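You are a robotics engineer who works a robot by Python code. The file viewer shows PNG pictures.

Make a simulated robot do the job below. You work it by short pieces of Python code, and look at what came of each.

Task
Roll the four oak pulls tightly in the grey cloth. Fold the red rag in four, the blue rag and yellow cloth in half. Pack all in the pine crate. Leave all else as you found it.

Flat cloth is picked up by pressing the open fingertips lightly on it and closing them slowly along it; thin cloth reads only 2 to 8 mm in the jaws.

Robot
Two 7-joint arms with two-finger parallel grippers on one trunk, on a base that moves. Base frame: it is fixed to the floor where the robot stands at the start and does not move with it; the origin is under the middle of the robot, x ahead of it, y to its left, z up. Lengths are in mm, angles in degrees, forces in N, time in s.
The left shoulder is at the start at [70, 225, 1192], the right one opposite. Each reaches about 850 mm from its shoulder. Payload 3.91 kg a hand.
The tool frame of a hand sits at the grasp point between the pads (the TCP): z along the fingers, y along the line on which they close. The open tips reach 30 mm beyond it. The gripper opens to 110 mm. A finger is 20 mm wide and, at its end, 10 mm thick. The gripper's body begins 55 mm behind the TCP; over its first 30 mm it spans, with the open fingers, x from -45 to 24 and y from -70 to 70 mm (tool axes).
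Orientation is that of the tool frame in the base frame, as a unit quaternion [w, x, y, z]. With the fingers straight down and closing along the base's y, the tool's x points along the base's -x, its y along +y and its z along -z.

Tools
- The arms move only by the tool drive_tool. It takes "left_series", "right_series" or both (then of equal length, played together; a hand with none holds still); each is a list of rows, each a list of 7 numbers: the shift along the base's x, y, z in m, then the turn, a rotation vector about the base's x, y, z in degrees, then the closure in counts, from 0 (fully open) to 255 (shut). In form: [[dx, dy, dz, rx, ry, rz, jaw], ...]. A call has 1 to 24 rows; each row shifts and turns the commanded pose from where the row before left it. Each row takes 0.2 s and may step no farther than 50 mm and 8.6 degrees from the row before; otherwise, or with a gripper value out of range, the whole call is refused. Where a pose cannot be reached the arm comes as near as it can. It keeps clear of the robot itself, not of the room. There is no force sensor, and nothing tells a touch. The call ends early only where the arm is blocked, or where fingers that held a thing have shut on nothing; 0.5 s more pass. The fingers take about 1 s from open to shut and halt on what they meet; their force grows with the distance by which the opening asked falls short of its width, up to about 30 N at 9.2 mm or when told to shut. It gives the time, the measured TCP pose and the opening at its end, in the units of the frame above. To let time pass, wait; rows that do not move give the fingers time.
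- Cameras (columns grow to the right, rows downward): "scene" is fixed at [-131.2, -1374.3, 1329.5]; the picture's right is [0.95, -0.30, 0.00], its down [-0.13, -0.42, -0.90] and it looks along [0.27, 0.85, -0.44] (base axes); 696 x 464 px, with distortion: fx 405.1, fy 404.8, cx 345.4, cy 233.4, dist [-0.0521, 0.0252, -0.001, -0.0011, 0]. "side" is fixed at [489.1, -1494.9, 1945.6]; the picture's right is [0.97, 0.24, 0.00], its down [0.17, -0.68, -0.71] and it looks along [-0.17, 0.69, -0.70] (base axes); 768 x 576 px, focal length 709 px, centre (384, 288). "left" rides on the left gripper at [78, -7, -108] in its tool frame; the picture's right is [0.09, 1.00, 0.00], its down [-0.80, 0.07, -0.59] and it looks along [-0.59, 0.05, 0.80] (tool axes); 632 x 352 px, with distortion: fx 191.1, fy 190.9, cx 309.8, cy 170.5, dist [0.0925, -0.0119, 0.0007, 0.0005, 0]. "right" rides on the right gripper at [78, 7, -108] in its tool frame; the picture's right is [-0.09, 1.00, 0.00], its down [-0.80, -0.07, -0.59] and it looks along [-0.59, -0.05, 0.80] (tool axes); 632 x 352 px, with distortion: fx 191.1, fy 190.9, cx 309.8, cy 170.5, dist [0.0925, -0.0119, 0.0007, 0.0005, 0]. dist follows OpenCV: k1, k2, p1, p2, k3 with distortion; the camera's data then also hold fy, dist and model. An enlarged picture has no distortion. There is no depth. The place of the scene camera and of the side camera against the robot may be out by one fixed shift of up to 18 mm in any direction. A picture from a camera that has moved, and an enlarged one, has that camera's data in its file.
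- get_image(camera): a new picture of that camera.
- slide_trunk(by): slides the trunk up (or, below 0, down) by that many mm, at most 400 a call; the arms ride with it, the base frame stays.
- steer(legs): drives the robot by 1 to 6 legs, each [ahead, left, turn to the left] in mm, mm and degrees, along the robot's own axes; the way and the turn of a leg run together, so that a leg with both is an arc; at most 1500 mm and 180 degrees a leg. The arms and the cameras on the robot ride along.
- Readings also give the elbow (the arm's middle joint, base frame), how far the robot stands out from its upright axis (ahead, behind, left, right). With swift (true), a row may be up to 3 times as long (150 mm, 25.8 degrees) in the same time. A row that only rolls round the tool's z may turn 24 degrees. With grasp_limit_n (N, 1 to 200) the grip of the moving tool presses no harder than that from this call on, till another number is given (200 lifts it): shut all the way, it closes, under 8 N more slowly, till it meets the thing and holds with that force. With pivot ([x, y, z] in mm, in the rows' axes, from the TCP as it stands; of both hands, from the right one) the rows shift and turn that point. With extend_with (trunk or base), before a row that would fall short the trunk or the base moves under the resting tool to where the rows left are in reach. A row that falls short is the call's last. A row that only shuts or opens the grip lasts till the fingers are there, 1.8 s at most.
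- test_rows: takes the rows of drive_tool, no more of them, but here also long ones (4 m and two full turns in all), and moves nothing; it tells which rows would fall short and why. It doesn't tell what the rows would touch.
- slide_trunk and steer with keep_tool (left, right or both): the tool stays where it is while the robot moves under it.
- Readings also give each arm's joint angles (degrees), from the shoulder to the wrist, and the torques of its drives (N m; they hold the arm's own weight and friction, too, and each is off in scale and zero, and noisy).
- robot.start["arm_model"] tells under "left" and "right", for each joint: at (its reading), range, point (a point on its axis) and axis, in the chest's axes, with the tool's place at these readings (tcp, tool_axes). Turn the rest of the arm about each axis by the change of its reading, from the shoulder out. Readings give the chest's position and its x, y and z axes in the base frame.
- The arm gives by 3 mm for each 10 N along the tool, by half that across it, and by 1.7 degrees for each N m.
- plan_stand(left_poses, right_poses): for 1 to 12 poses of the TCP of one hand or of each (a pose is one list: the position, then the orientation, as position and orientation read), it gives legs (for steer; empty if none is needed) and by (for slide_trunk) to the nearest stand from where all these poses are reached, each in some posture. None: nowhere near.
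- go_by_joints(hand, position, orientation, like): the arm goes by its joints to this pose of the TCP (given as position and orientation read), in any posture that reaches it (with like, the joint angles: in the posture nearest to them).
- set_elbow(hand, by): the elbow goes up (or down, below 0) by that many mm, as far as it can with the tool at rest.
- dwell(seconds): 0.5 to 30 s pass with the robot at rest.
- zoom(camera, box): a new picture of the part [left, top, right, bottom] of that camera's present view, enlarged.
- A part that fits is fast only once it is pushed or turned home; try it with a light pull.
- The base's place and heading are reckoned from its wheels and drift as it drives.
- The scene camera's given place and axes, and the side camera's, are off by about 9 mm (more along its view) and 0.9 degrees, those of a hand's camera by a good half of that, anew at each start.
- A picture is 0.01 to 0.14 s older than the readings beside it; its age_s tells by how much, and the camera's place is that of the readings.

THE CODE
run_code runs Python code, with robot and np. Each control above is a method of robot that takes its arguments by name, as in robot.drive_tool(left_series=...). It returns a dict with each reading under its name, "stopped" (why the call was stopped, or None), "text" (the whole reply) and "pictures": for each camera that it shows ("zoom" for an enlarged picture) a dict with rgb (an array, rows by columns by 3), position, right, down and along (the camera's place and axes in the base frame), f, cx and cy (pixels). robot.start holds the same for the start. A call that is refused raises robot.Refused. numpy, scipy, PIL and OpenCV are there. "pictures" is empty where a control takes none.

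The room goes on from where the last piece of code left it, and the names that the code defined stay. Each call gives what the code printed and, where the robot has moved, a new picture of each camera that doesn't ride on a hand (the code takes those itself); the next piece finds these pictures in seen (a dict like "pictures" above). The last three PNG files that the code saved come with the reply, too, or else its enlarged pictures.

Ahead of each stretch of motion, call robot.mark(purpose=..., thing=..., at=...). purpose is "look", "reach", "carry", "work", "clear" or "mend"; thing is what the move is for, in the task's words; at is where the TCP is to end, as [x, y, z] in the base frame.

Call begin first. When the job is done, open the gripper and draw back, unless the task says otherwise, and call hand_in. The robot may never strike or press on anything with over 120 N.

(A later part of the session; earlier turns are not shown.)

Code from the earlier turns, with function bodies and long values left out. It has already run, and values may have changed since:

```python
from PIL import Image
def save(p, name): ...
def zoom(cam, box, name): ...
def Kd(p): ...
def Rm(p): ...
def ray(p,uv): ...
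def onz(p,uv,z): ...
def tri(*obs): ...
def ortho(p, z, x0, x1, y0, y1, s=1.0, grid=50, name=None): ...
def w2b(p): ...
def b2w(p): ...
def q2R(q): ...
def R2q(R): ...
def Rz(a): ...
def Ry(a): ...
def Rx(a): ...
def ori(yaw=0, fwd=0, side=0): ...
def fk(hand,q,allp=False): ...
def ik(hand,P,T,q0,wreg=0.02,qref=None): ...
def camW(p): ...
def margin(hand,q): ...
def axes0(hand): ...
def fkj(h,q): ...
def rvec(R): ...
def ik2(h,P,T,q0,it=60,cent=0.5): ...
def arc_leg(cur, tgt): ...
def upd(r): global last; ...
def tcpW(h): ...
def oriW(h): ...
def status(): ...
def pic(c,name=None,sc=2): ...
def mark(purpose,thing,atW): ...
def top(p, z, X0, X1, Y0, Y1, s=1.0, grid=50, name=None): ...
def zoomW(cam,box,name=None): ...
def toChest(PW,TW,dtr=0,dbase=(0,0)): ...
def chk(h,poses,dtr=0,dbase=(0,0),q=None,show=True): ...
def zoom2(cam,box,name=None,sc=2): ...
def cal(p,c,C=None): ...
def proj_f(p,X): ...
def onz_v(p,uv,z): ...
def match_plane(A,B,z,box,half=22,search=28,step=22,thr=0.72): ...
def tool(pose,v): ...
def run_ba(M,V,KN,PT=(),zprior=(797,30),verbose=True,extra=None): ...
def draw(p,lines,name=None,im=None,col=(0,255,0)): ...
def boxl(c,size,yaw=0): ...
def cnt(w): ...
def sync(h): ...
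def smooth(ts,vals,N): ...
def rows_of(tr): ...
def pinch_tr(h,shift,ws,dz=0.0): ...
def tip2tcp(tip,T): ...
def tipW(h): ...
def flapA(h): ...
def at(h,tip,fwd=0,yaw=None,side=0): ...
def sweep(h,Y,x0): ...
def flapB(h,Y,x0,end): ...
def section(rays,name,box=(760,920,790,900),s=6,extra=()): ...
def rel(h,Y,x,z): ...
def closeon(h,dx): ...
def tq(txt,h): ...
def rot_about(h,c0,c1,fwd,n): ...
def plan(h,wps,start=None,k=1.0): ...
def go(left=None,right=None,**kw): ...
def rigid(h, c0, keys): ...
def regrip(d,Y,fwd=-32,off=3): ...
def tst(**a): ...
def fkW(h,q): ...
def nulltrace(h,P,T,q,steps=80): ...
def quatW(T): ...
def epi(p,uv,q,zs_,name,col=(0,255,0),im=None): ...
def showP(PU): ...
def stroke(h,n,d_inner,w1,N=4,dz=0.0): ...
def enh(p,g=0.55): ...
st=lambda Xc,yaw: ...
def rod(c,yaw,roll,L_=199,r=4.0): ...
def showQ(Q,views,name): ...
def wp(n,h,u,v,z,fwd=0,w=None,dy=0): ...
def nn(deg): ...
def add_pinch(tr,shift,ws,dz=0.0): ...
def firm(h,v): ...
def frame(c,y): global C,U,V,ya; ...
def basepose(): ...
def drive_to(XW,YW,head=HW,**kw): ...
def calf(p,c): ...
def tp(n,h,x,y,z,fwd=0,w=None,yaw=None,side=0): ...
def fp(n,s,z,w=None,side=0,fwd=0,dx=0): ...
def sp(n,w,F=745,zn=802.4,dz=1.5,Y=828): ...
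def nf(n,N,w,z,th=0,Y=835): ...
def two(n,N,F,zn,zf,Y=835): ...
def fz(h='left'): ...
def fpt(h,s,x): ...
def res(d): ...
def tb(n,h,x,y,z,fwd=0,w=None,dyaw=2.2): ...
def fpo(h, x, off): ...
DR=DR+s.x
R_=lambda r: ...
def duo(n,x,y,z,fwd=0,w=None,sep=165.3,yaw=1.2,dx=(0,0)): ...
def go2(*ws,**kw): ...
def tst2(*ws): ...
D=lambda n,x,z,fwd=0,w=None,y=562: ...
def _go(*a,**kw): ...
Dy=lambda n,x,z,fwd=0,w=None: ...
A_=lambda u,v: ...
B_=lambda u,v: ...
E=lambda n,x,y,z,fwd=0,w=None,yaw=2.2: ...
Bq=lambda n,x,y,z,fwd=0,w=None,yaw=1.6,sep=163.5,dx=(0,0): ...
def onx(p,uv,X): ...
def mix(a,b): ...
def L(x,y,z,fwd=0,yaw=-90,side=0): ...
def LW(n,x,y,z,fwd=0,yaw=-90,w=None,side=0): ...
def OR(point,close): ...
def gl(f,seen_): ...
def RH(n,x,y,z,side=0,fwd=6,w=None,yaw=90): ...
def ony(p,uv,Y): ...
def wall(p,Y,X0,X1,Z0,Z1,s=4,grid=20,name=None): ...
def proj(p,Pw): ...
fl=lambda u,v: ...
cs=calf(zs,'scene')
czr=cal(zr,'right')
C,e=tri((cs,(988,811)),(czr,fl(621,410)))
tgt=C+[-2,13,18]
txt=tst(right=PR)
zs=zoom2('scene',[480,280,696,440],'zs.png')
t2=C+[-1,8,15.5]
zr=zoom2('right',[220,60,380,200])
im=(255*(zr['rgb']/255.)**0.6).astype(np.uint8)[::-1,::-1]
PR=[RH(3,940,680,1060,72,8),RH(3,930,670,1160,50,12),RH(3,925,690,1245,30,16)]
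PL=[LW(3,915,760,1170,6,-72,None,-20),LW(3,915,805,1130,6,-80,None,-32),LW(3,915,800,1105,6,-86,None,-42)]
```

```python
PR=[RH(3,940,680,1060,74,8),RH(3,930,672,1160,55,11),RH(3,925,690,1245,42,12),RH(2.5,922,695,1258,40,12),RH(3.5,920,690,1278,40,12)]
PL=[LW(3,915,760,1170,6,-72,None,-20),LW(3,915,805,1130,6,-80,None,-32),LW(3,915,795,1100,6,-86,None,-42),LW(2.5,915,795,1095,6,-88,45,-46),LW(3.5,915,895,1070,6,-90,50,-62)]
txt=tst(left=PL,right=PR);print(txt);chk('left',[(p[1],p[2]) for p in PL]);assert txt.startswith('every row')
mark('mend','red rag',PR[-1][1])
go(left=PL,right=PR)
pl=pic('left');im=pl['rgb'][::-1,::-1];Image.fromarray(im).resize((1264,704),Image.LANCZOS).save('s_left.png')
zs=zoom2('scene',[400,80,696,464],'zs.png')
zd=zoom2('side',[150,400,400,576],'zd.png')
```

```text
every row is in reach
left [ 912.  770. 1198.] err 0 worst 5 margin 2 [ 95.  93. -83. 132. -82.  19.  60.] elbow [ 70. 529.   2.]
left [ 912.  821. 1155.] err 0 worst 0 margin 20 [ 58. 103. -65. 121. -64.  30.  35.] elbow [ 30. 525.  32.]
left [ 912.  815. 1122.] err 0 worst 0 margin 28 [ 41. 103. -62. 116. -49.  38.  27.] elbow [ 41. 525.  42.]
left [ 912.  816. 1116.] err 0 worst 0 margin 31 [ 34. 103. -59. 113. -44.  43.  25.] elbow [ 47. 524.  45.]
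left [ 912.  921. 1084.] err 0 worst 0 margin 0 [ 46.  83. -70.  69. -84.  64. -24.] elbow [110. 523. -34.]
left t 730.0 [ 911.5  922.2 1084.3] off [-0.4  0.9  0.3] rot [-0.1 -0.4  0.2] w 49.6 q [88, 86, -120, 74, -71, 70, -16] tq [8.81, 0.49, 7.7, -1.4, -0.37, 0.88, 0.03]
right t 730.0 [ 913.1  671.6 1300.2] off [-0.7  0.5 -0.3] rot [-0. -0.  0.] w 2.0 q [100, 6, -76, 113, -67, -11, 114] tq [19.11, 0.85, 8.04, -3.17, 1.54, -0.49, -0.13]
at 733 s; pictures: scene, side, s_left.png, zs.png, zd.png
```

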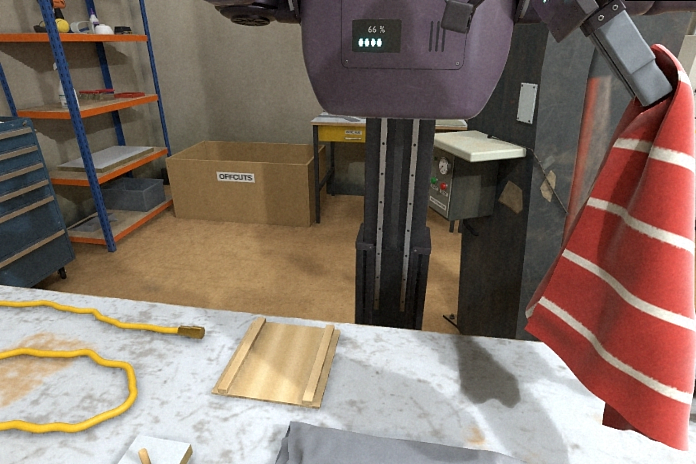

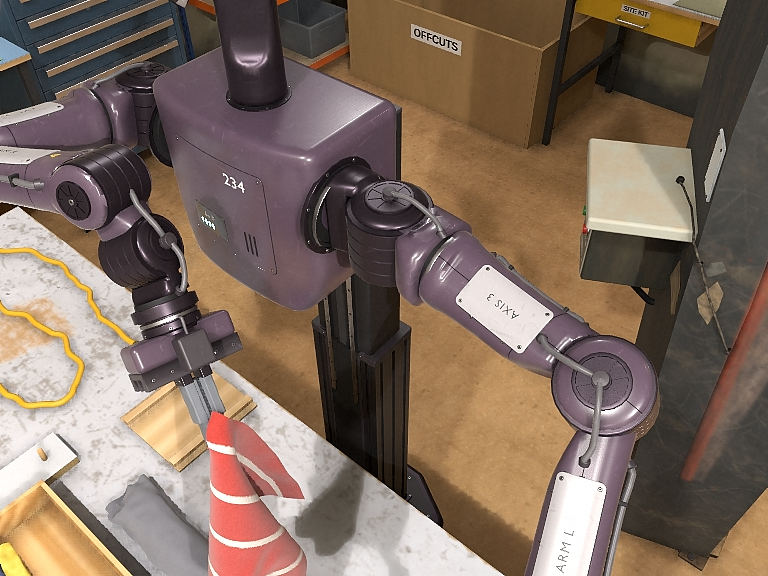

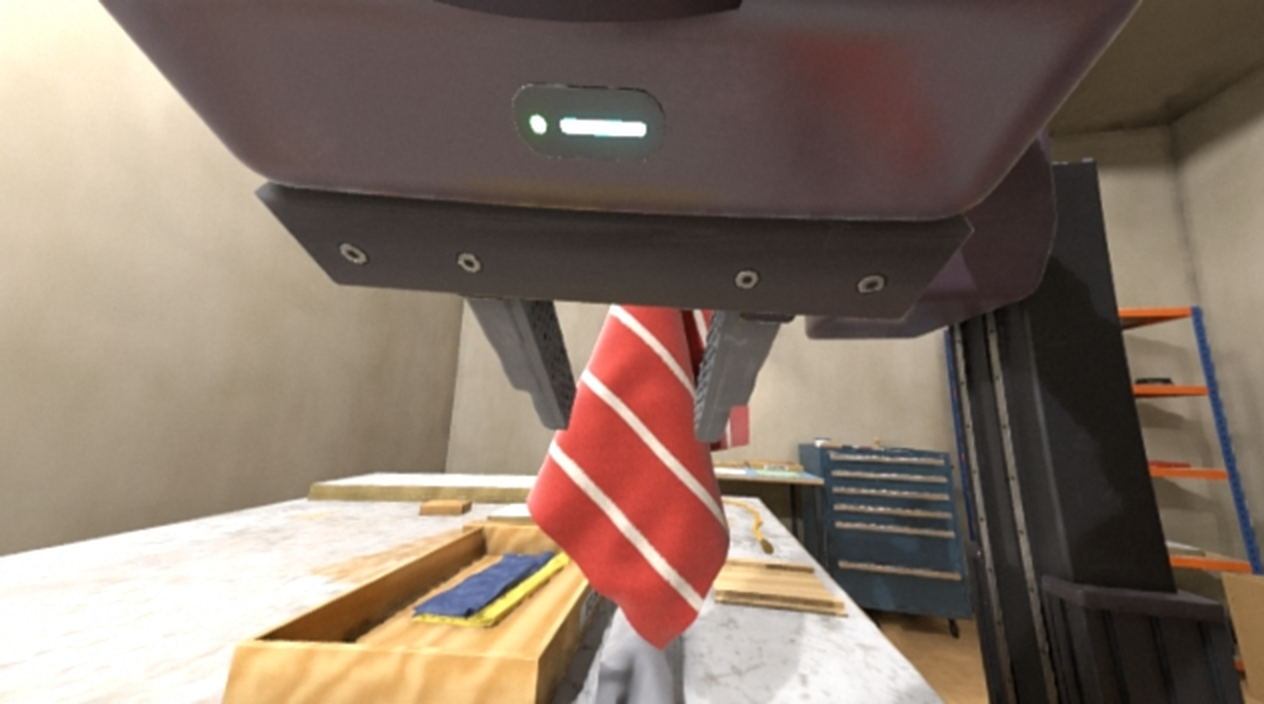

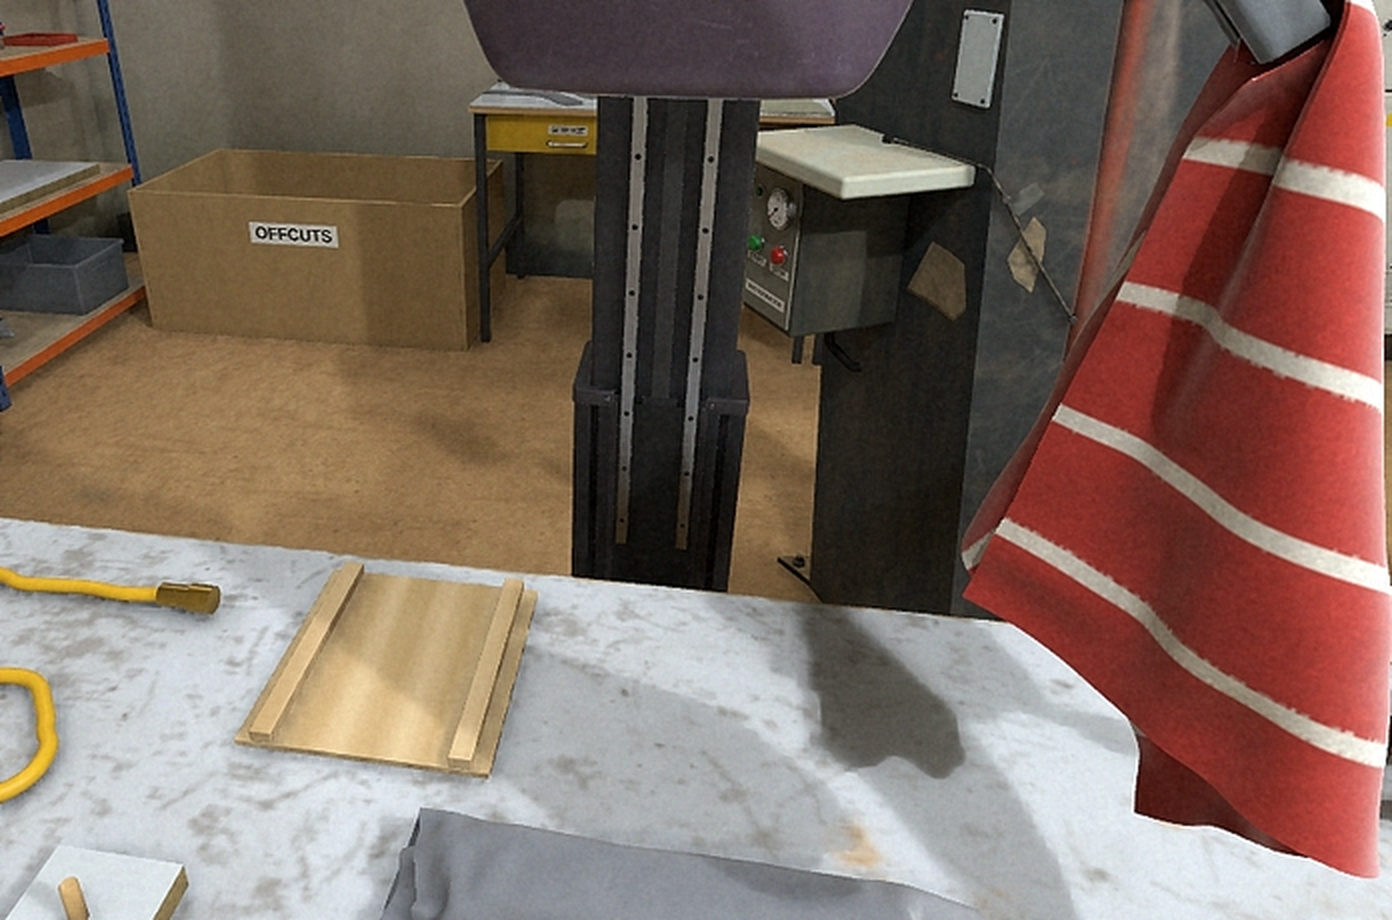

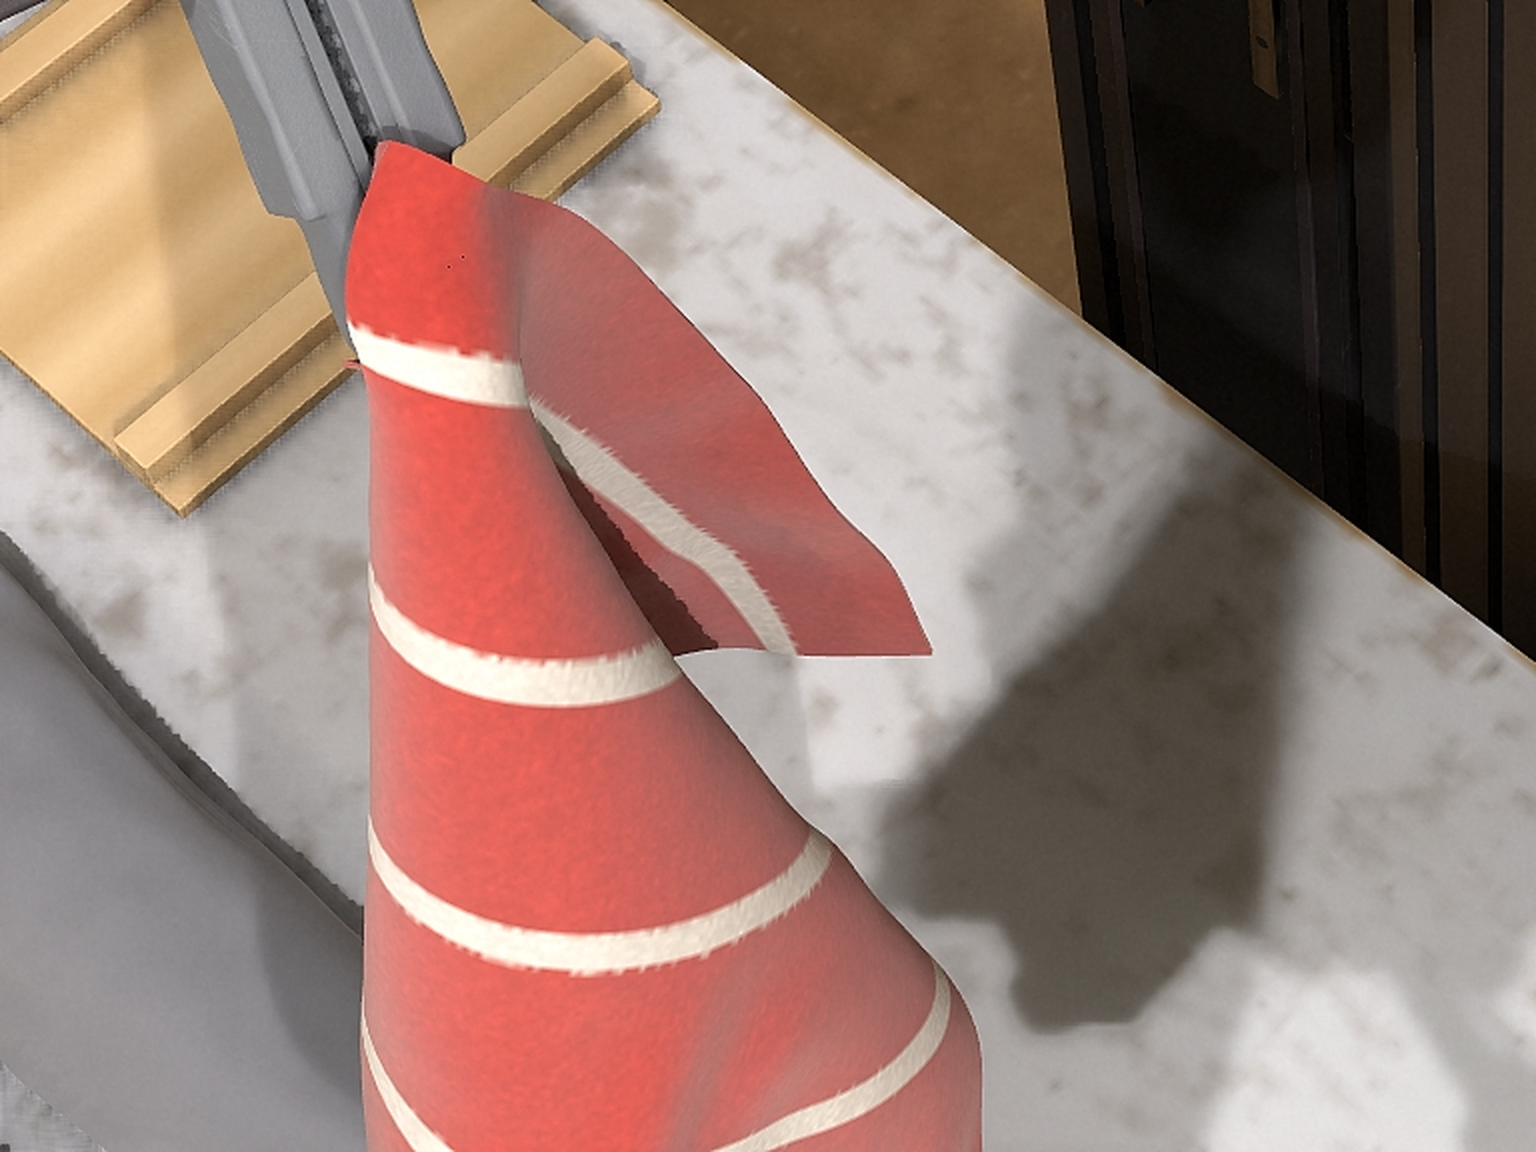

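```python
status()
```

```text
t 730.0 stopped None baseW [577.2 463.7] head -113.5 chest z 1397.4
left [ 911.5  922.2 1084.3] z [ 0.111 -0.878 -0.465] y [0.994 0.095 0.056] w 49.6 q [88.4, 85.8, -119.5, 73.8, -70.9, 70.0, -16.2]
right [ 913.1  671.6 1300.2] z [ 0.208  0.629 -0.749] y [-0.978  0.133 -0.16 ] w 2.0 q [99.6, 6.5, -76.3, 113.3, -67.0, -11.4, 113.6]
at 733 s; pictures: none, as the robot has not moved
```

```python
zd=zoom2('side',[100,330,420,570],'a.png')
zs=zoom2('scene',[380,60,696,464],'b.png')
pl=pic('left','c.png')
print(zd['rgb'].shape,zs['rgb'].shape,pl['rgb'].shape)
```

```text
(1152, 1536, 3) (920, 1392, 3) (352, 632, 3)
at 734 s; pictures: a.png, b.png, c.png
```

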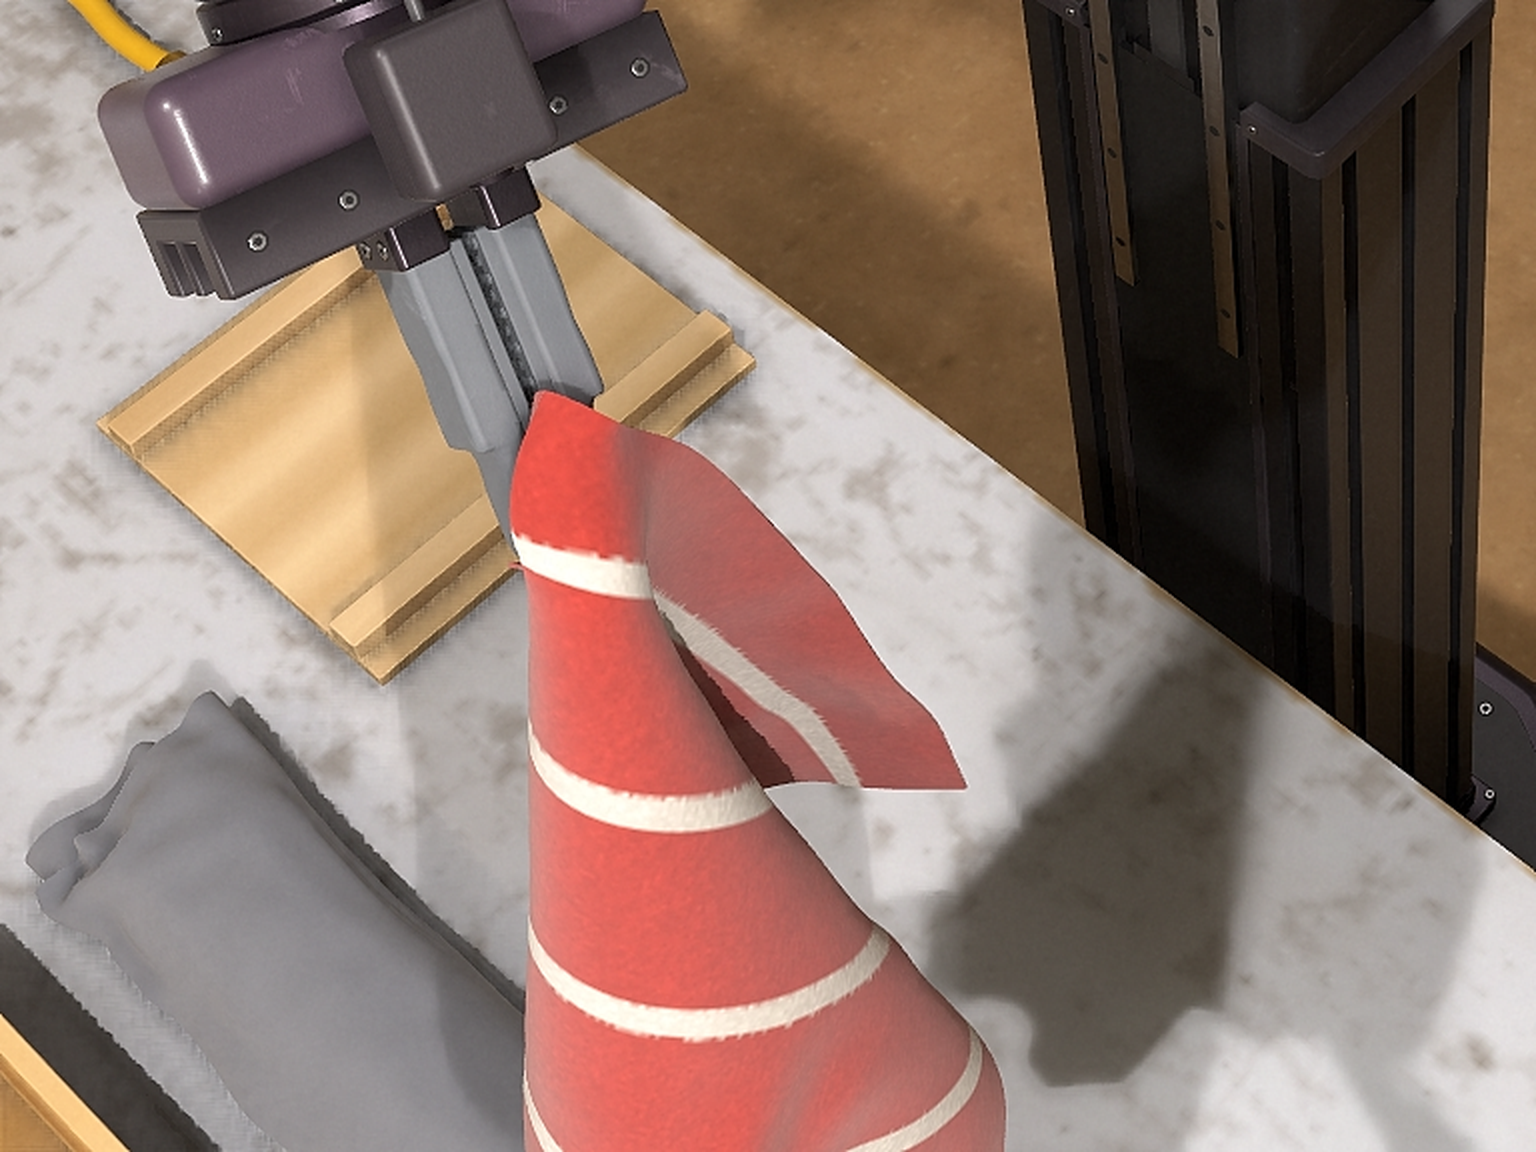

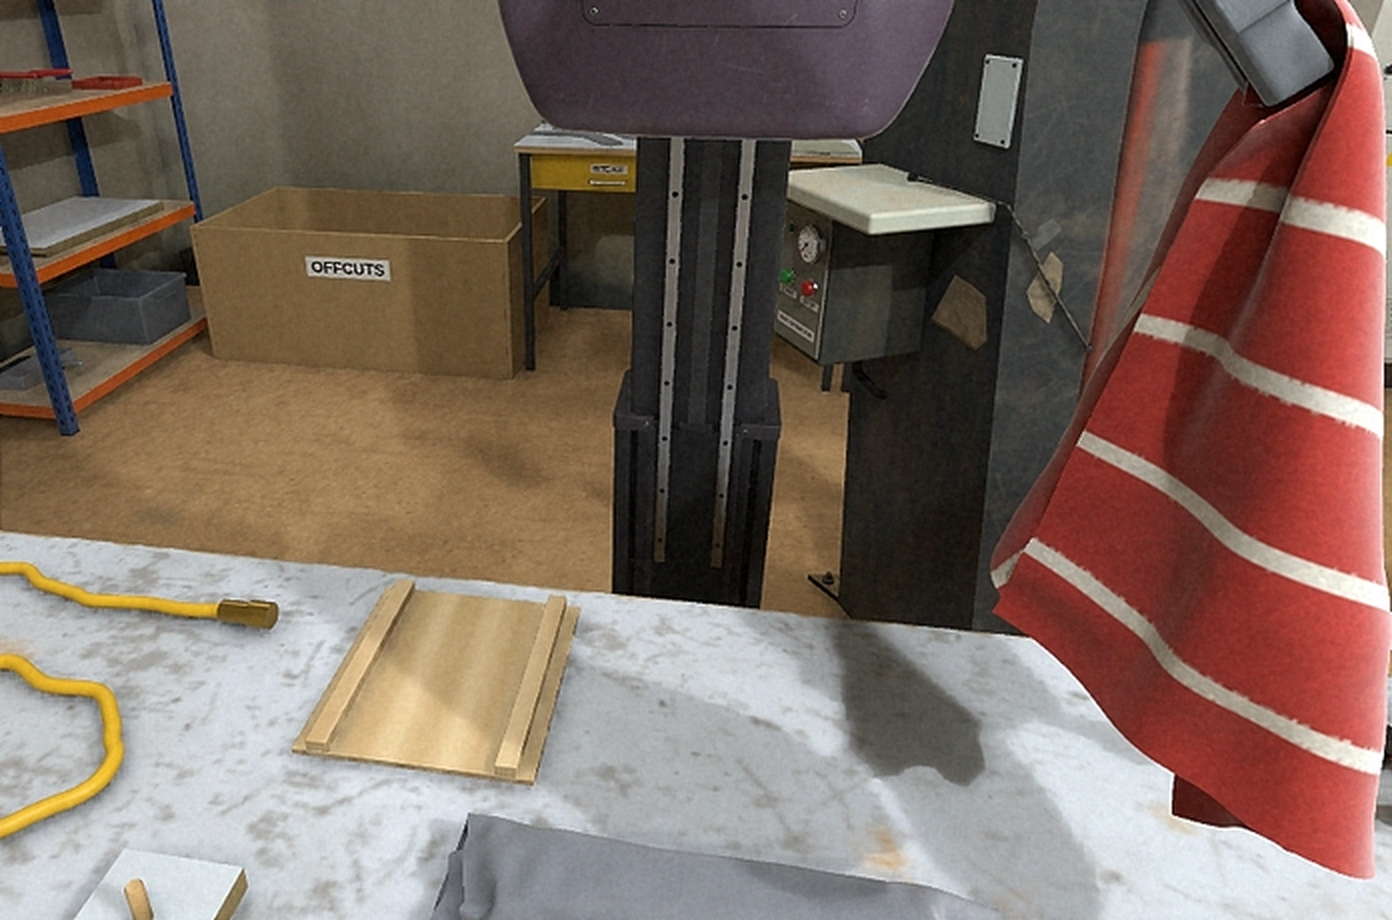

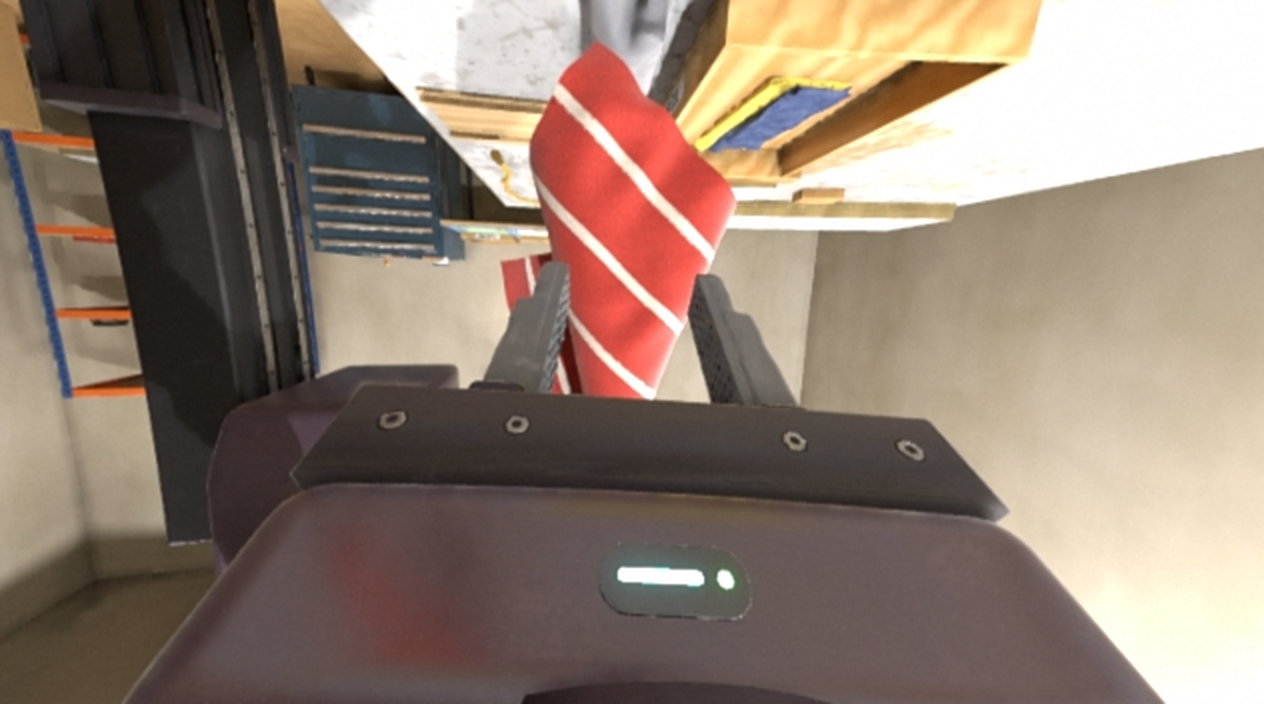

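```python
pr=pic('right','c.png')
zd2=zoom2('side',[180,380,340,500],'a.png')
zs2=zoom2('scene',[600,30,696,130],'b.png')
cd=calf(zd,'side');cs=calf(zs,'scene');cl=cal(pl,'left')
print(tri((cd,(965,788)),(cl,(501/2,262/2))))
print(tri((cd,(855,786)),(cl,(526/2,258/2))))
print('tip',tipW('right'),proj(cd,tipW('right')),proj(cs,tipW('right')))
print(cd['position'],cs['position'])
```

```text
(array([ 835.56603003,  697.03441891, 1054.40599019]), [0.044270155214687607, 0.04427015521487515])
(array([ 854.09138318,  670.32794179, 1049.08941699]), [0.1376496363662983, 0.137649636366533])
tip [ 919.34546693  690.48435857 1277.71566501] [587. 529.] [1289.   82.]
[1122.59370782 1105.63866123 1933.30879458] [1297.41070277  502.38687214 1315.32639877]
at 734 s; pictures: c.png, a.png, b.png
```

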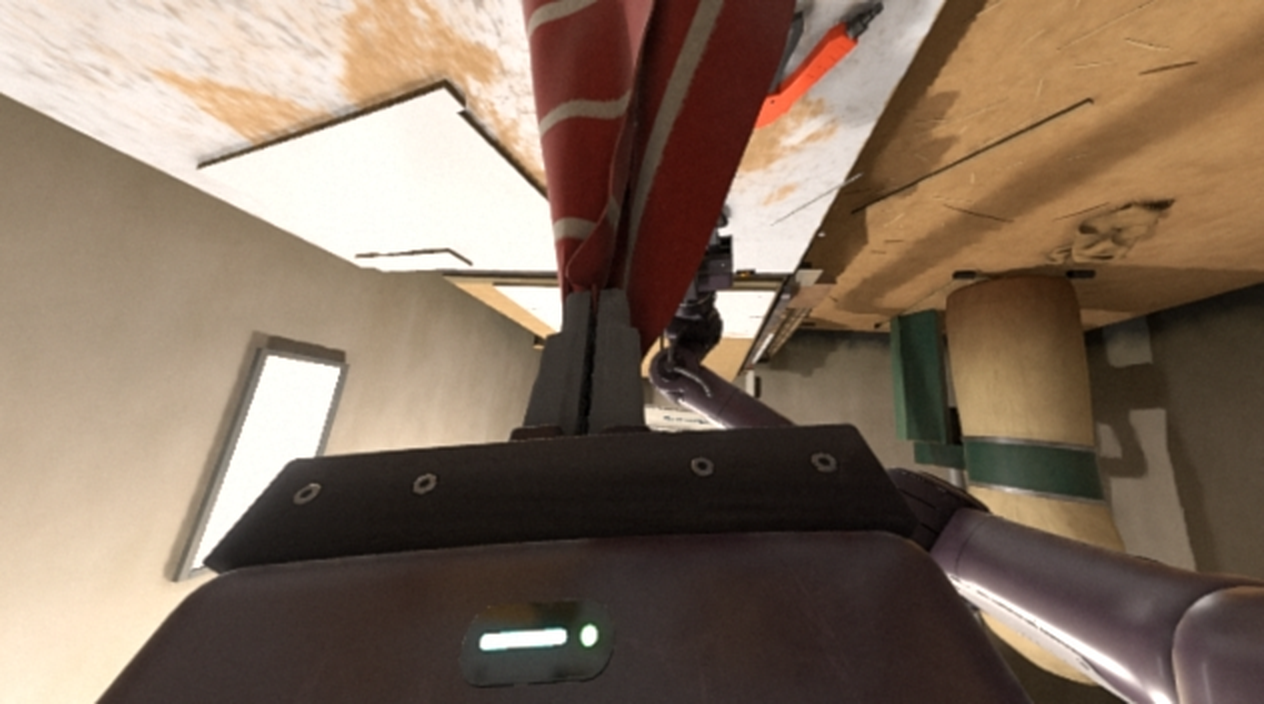

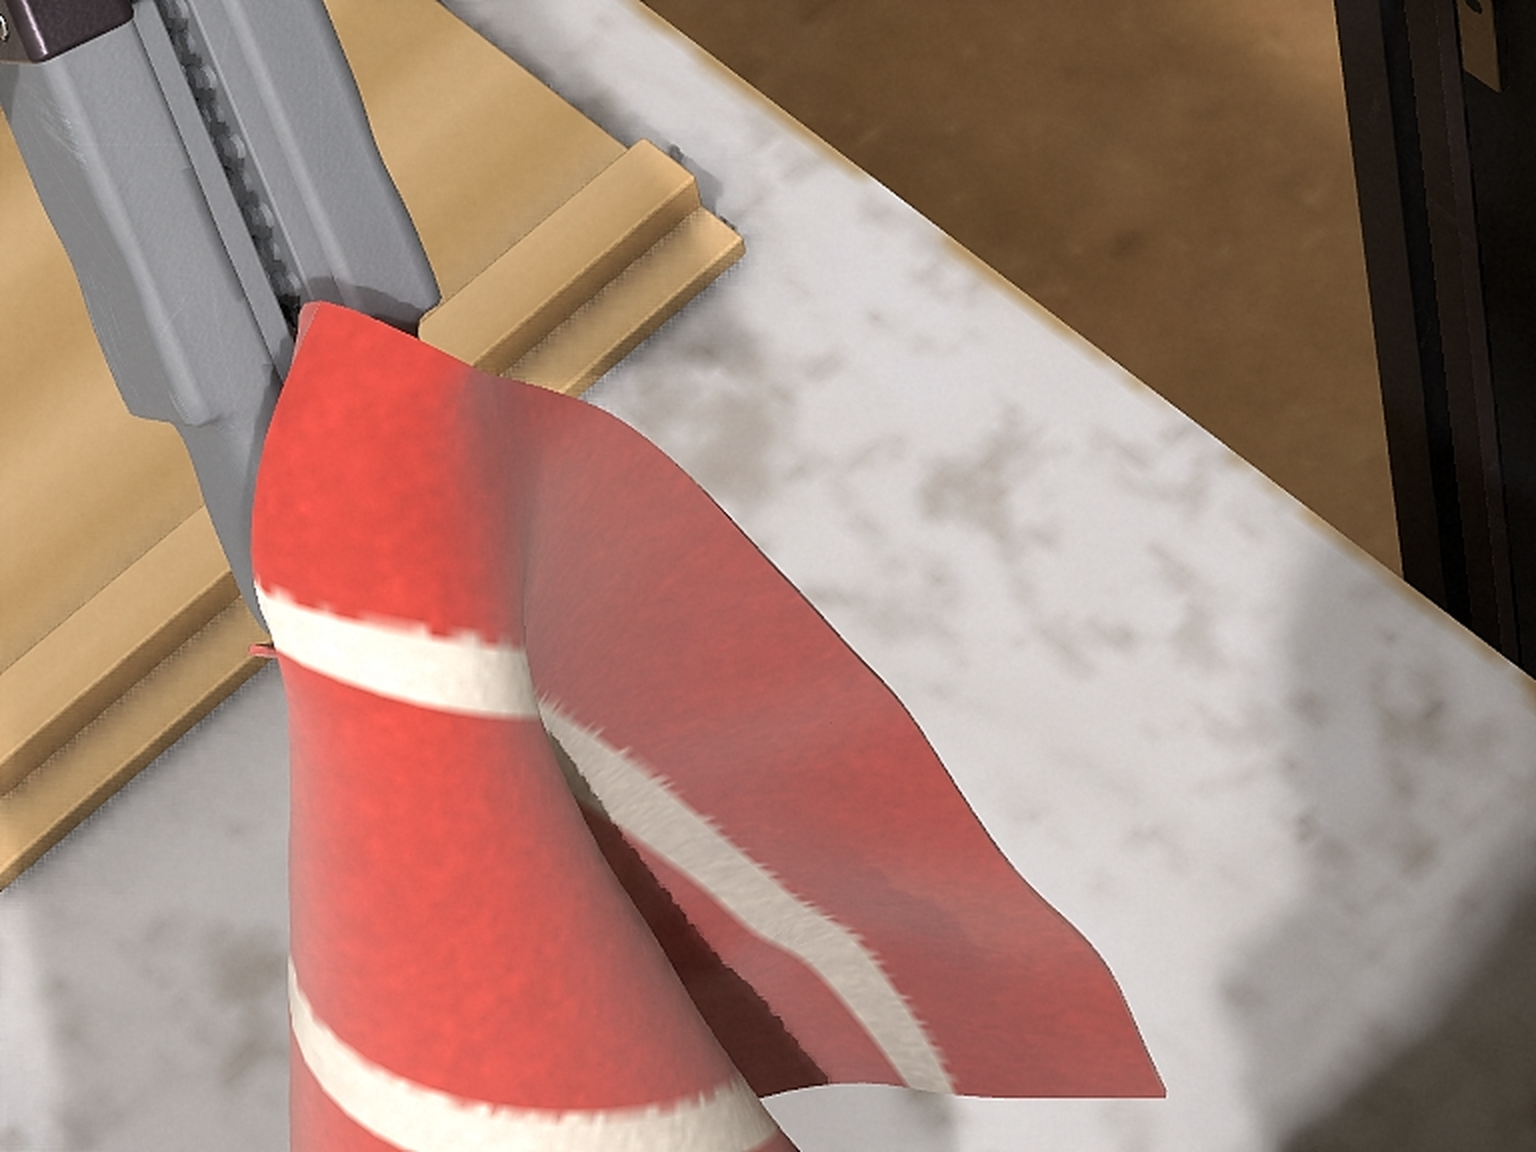

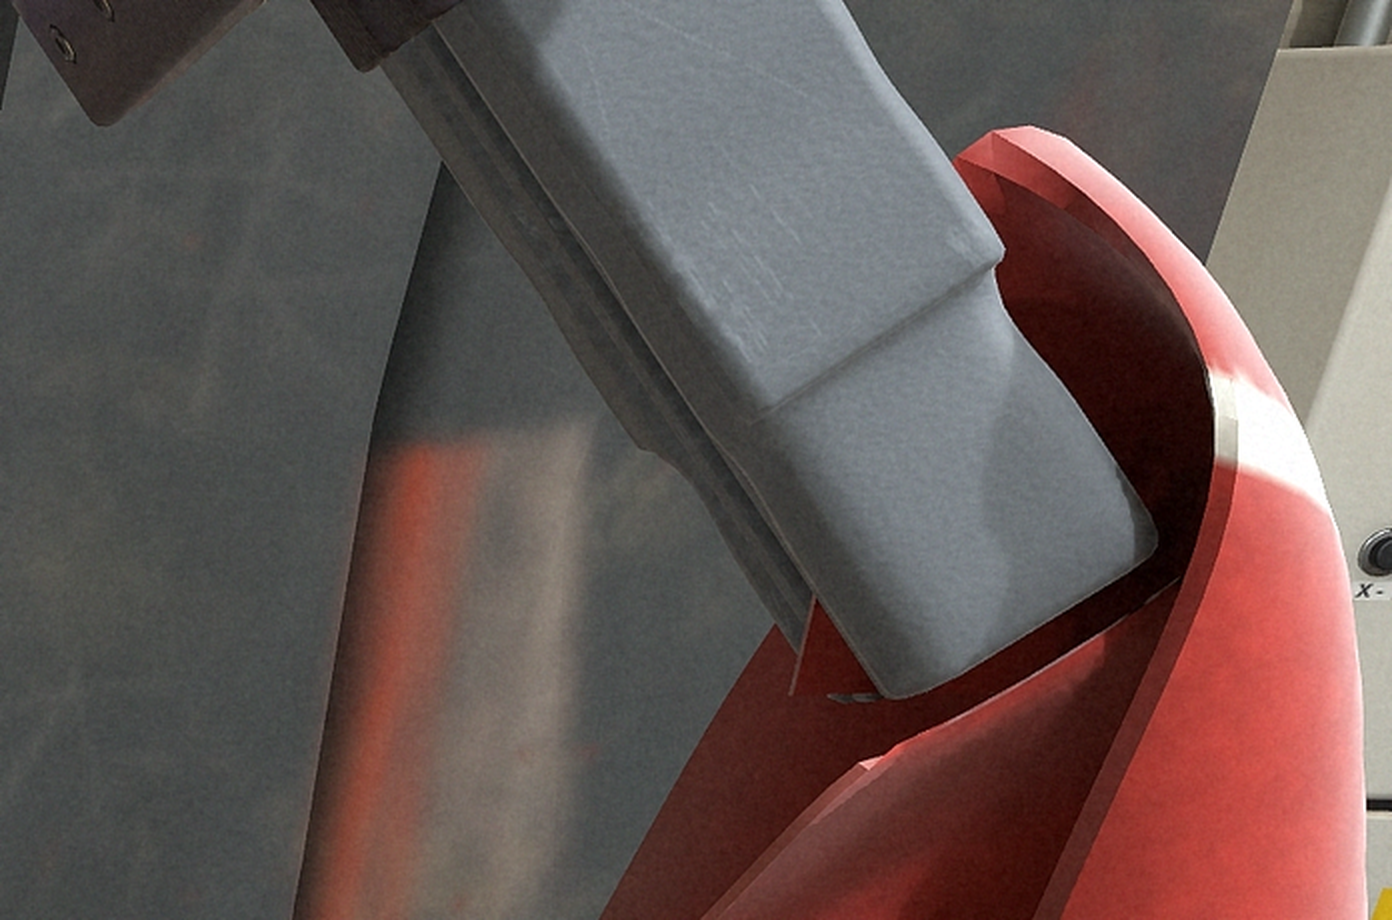

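```python
am=robot.start['arm_model']
for h in('left','right'):
    print(h,am[h] if not isinstance(am[h],dict) else {k:v for k,v in am[h].items()})
print(last['text'][:1500])
pd=pic('side','a.png')
```

```text
left {'at': [143.41, -11.18, -130.06, 63.81, -73.51, 68.08, 155.09], 'range': [[-66.0, 170.0], [-23.0, 147.0], [-147.0, 147.0], [2.0, 144.0], [-84.0, 84.0], [-115.0, 115.0], [-172.0, 172.0]], 'point': [[66.5, 157.9, 0.0], [66.5, 227.9, -0.2], [118.9, 210.6, 70.9], [249.8, 155.3, 226.8], [439.6, -58.0, 217.0], [502.9, -28.8, 189.3], [503.3, -29.0, 134.3]], 'axis': [[0.0, -1.0, 0.0024], [-0.8047, 0.0014, 0.5937], [-0.5824, 0.1919, -0.7899], [0.69, 0.6305, -0.3556], [-0.333, -0.1597, -0.9293], [-0.4204, 0.9073, -0.0053], [-0.0062, 0.003, 1.0]], 'slides': [False, False, False, False, False, False, False], 'tcp': [504.1, -29.4, -0.7], 'tool_axes': [[-1.0, 0.0009, -0.0062], [0.0009, 1.0, -0.003], [0.0062, -0.003, -1.0]]}
right {'at': [143.84, 20.24, 67.18, 108.46, 67.85, 45.09, 121.41], 'range': [[-66.0, 170.0], [-23.0, 147.0], [-147.0, 147.0], [2.0, 144.0], [-84.0, 84.0], [-115.0, 115.0], [-172.0, 172.0]], 'point': [[66.5, -152.1, 0.8], [66.5, -222.1, 0.9], [116.1, -253.1, 69.3], [221.9, -342.6, 228.4], [43.9, -557.4, 166.4], [71.9, -602.9, 113.8], [72.1, -603.1, 58.8]], 'axis': [[0.0, -1.0, 0.0024], [0.8091, -0.0014, -0.5876], [0.5514, -0.3441, 0.76], [0.667, -0.3654, -0.6493], [0.3643, -0.6003, 0.712], [0.8535, 0.5211, 0.0027], [0.0051, -0.0032, -1.0]], 'slides': [False, False, False, False, False, False, False], 'tcp': [72.8, -603.5, -76.2], 'tool_axes': [[-1.0, 0.0001, -0.0051], [0.0001, 1.0, -0.0032], [0.0051, -0.0032, -1.0]]}
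clock: 730.0
left_position: [440.0, -1219.7, 1084.3]
left_orientation: [-0.066, 0.84, -0.163, -0.513]
left_gripper_width: 49.6
left_joint angles: [88.4, 85.8, -119.5, 73.8, -70.9, 70.0, -16.2]
left_joint torques: [8.81, 0.49, 7.7, -1.4, -0.37, 0.88, 0.03]
left_elbow: [606.0, -1031.0, 1387.0]
right_position: [213.1, -1113.3, 1300.2]
right_orientation: [0.31, 0.241, 0.904, -0.171]
right_gripper_width: 2.0
right_joint angles: [99.6, 6.5, -76.3, 113.3, -67.0, -11.4, 113.6]
right_joint torques: [19.11, 0.85, 8.04, -3.17, 1.54, -0.49, -0.13]
right_elbow: [-195.0, -958.0, 1452.0]
left joints allow a turn about the tool's z of: [160.0, -190.0]
right joints allow a turn about the tool's z of: [60.0, -320.0]
trunk travel left (down, up): [-893.0, 47.0]
robot x, y, heading: [170.0, -720.6, -113.5]
stands out: [440.0, 260.0, 670.0, 300.0]
chest position: [172.6, -725.5, 1397.4]
chest axes: [[-0.4024, -0.9155, -0.0031], [0.9155, -0.4024, -0.0024], [0.001, -0.0038, 1.0]]
at 734 s; pictures: a.png
```

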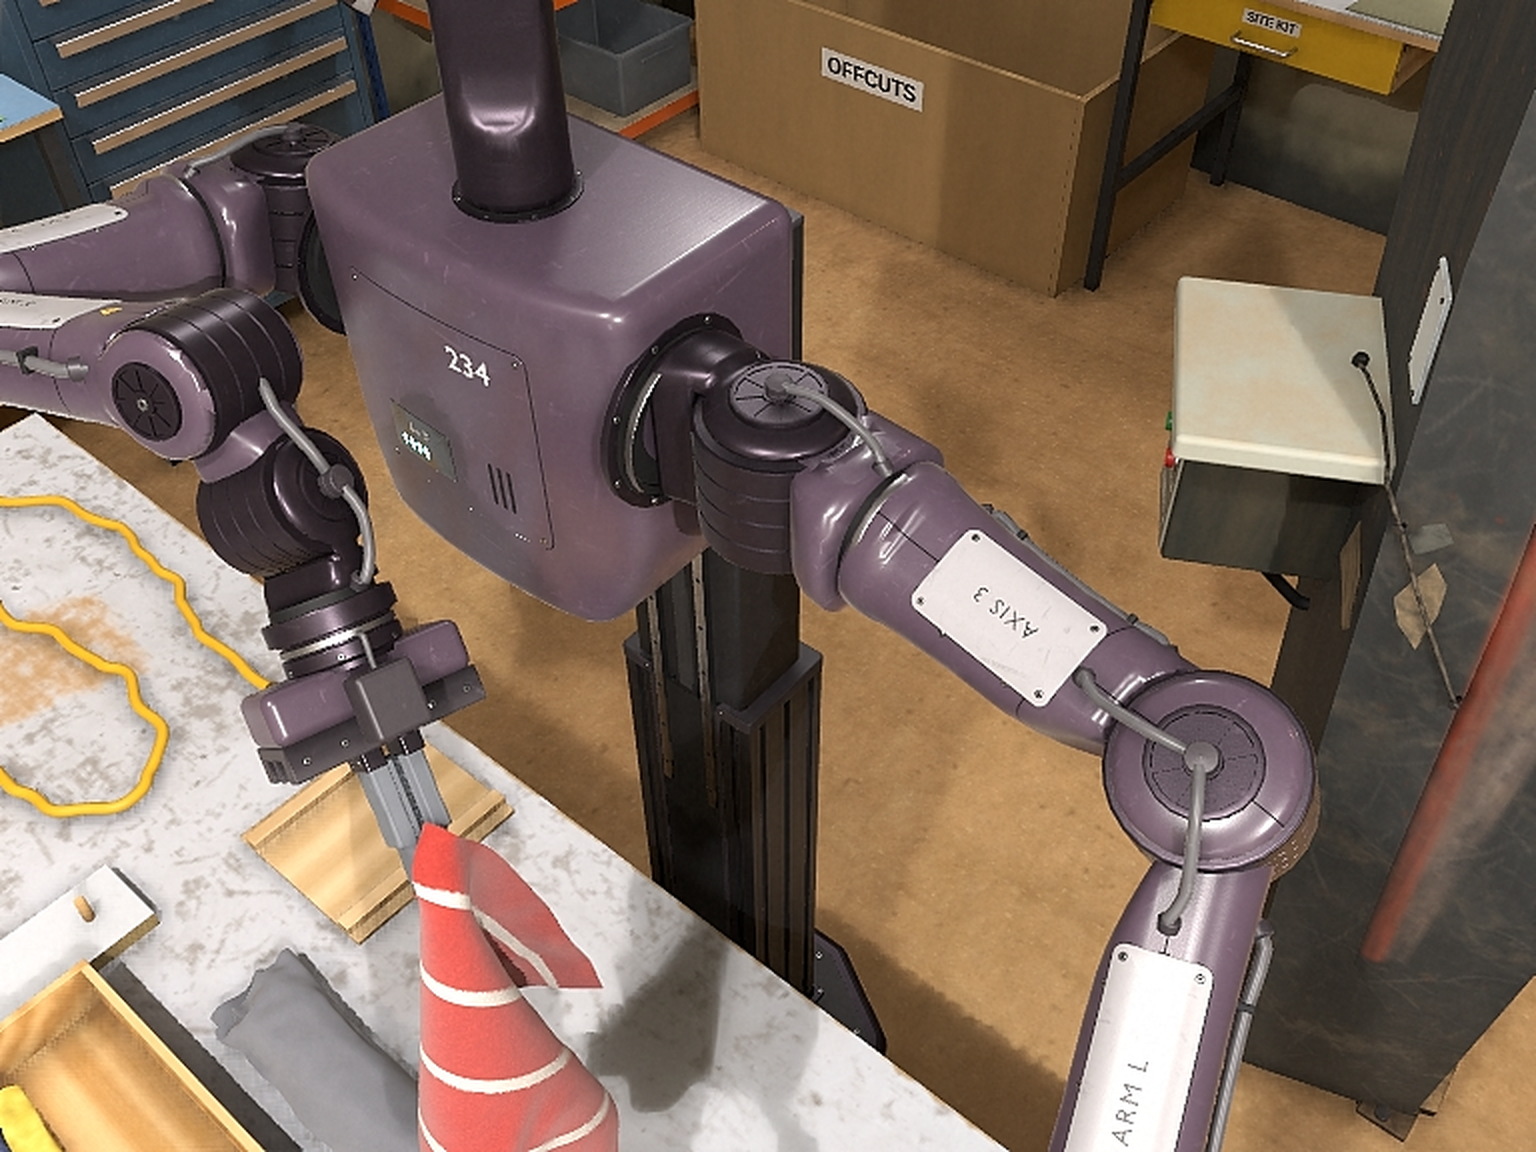

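```python
cd=calf(pd,'side');ps=pic('scene','b.png');cs=calf(ps,'scene')
for uv in [(500,575),(400,575),(300,575),(200,575),(100,575),(0,575)]:
    print(uv,np.round(onz(cd,uv,801)))
for uv in [(695,463),(695,400),(695,350),(600,463),(500,463)]:
    print('scene',uv,np.round(onz(cs,uv,801)))
for uv in [(1420/2,1110/2),(1265/2,1040/2),(1535/2,960/2),(1090/2,290/2),(1055/2,295/2),(885/2,1040/2)]:
    print('floor',uv,np.round(onz(cd,uv,0)))
# control box corner
print(tri((cd,(1178/2,445/2)),(calf(zs,'scene'),(868,230))))
print(tri((cd,(1182/2,280/2)),(calf(zs,'scene'),(790,172))))
print(len(DR) if hasattr(DR,'__len__') else DR)
```

```text
(500, 575) [644. 924. 801.]
(400, 575) [749. 803. 801.]
(300, 575) [854. 681. 801.]
(200, 575) [959. 559. 801.]
(100, 575) [1065.  436.  801.]
(0, 575) [1171.  314.  801.]
scene (695, 463) [871. 911. 801.]
scene (695, 400) [752. 975. 801.]
scene (695, 350) [ 622. 1046.  801.]
scene (600, 463) [892. 783. 801.]
scene (500, 463) [914. 647. 801.]
floor (710.0, 555.0) [-124. 1207.   -0.]
floor (632.5, 520.0) [-79. 994.  -0.]
floor (767.5, 480.0) [-463. 1242.    0.]
floor (545.0, 145.0) [-1569.  -228.     0.]
floor (527.5, 147.5) [-1496.  -280.    -0.]
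floor (442.5, 520.0) [280. 578.   0.]
(array([-21.92603668, 671.37502131, 974.07413308]), [2.6206876808435977, 2.6206876808435786])
(array([-224.56164089,  556.04351097, 1018.25147811]), [10.612779099795484, 10.612779099795349])
3
at 734 s; pictures: b.png
```

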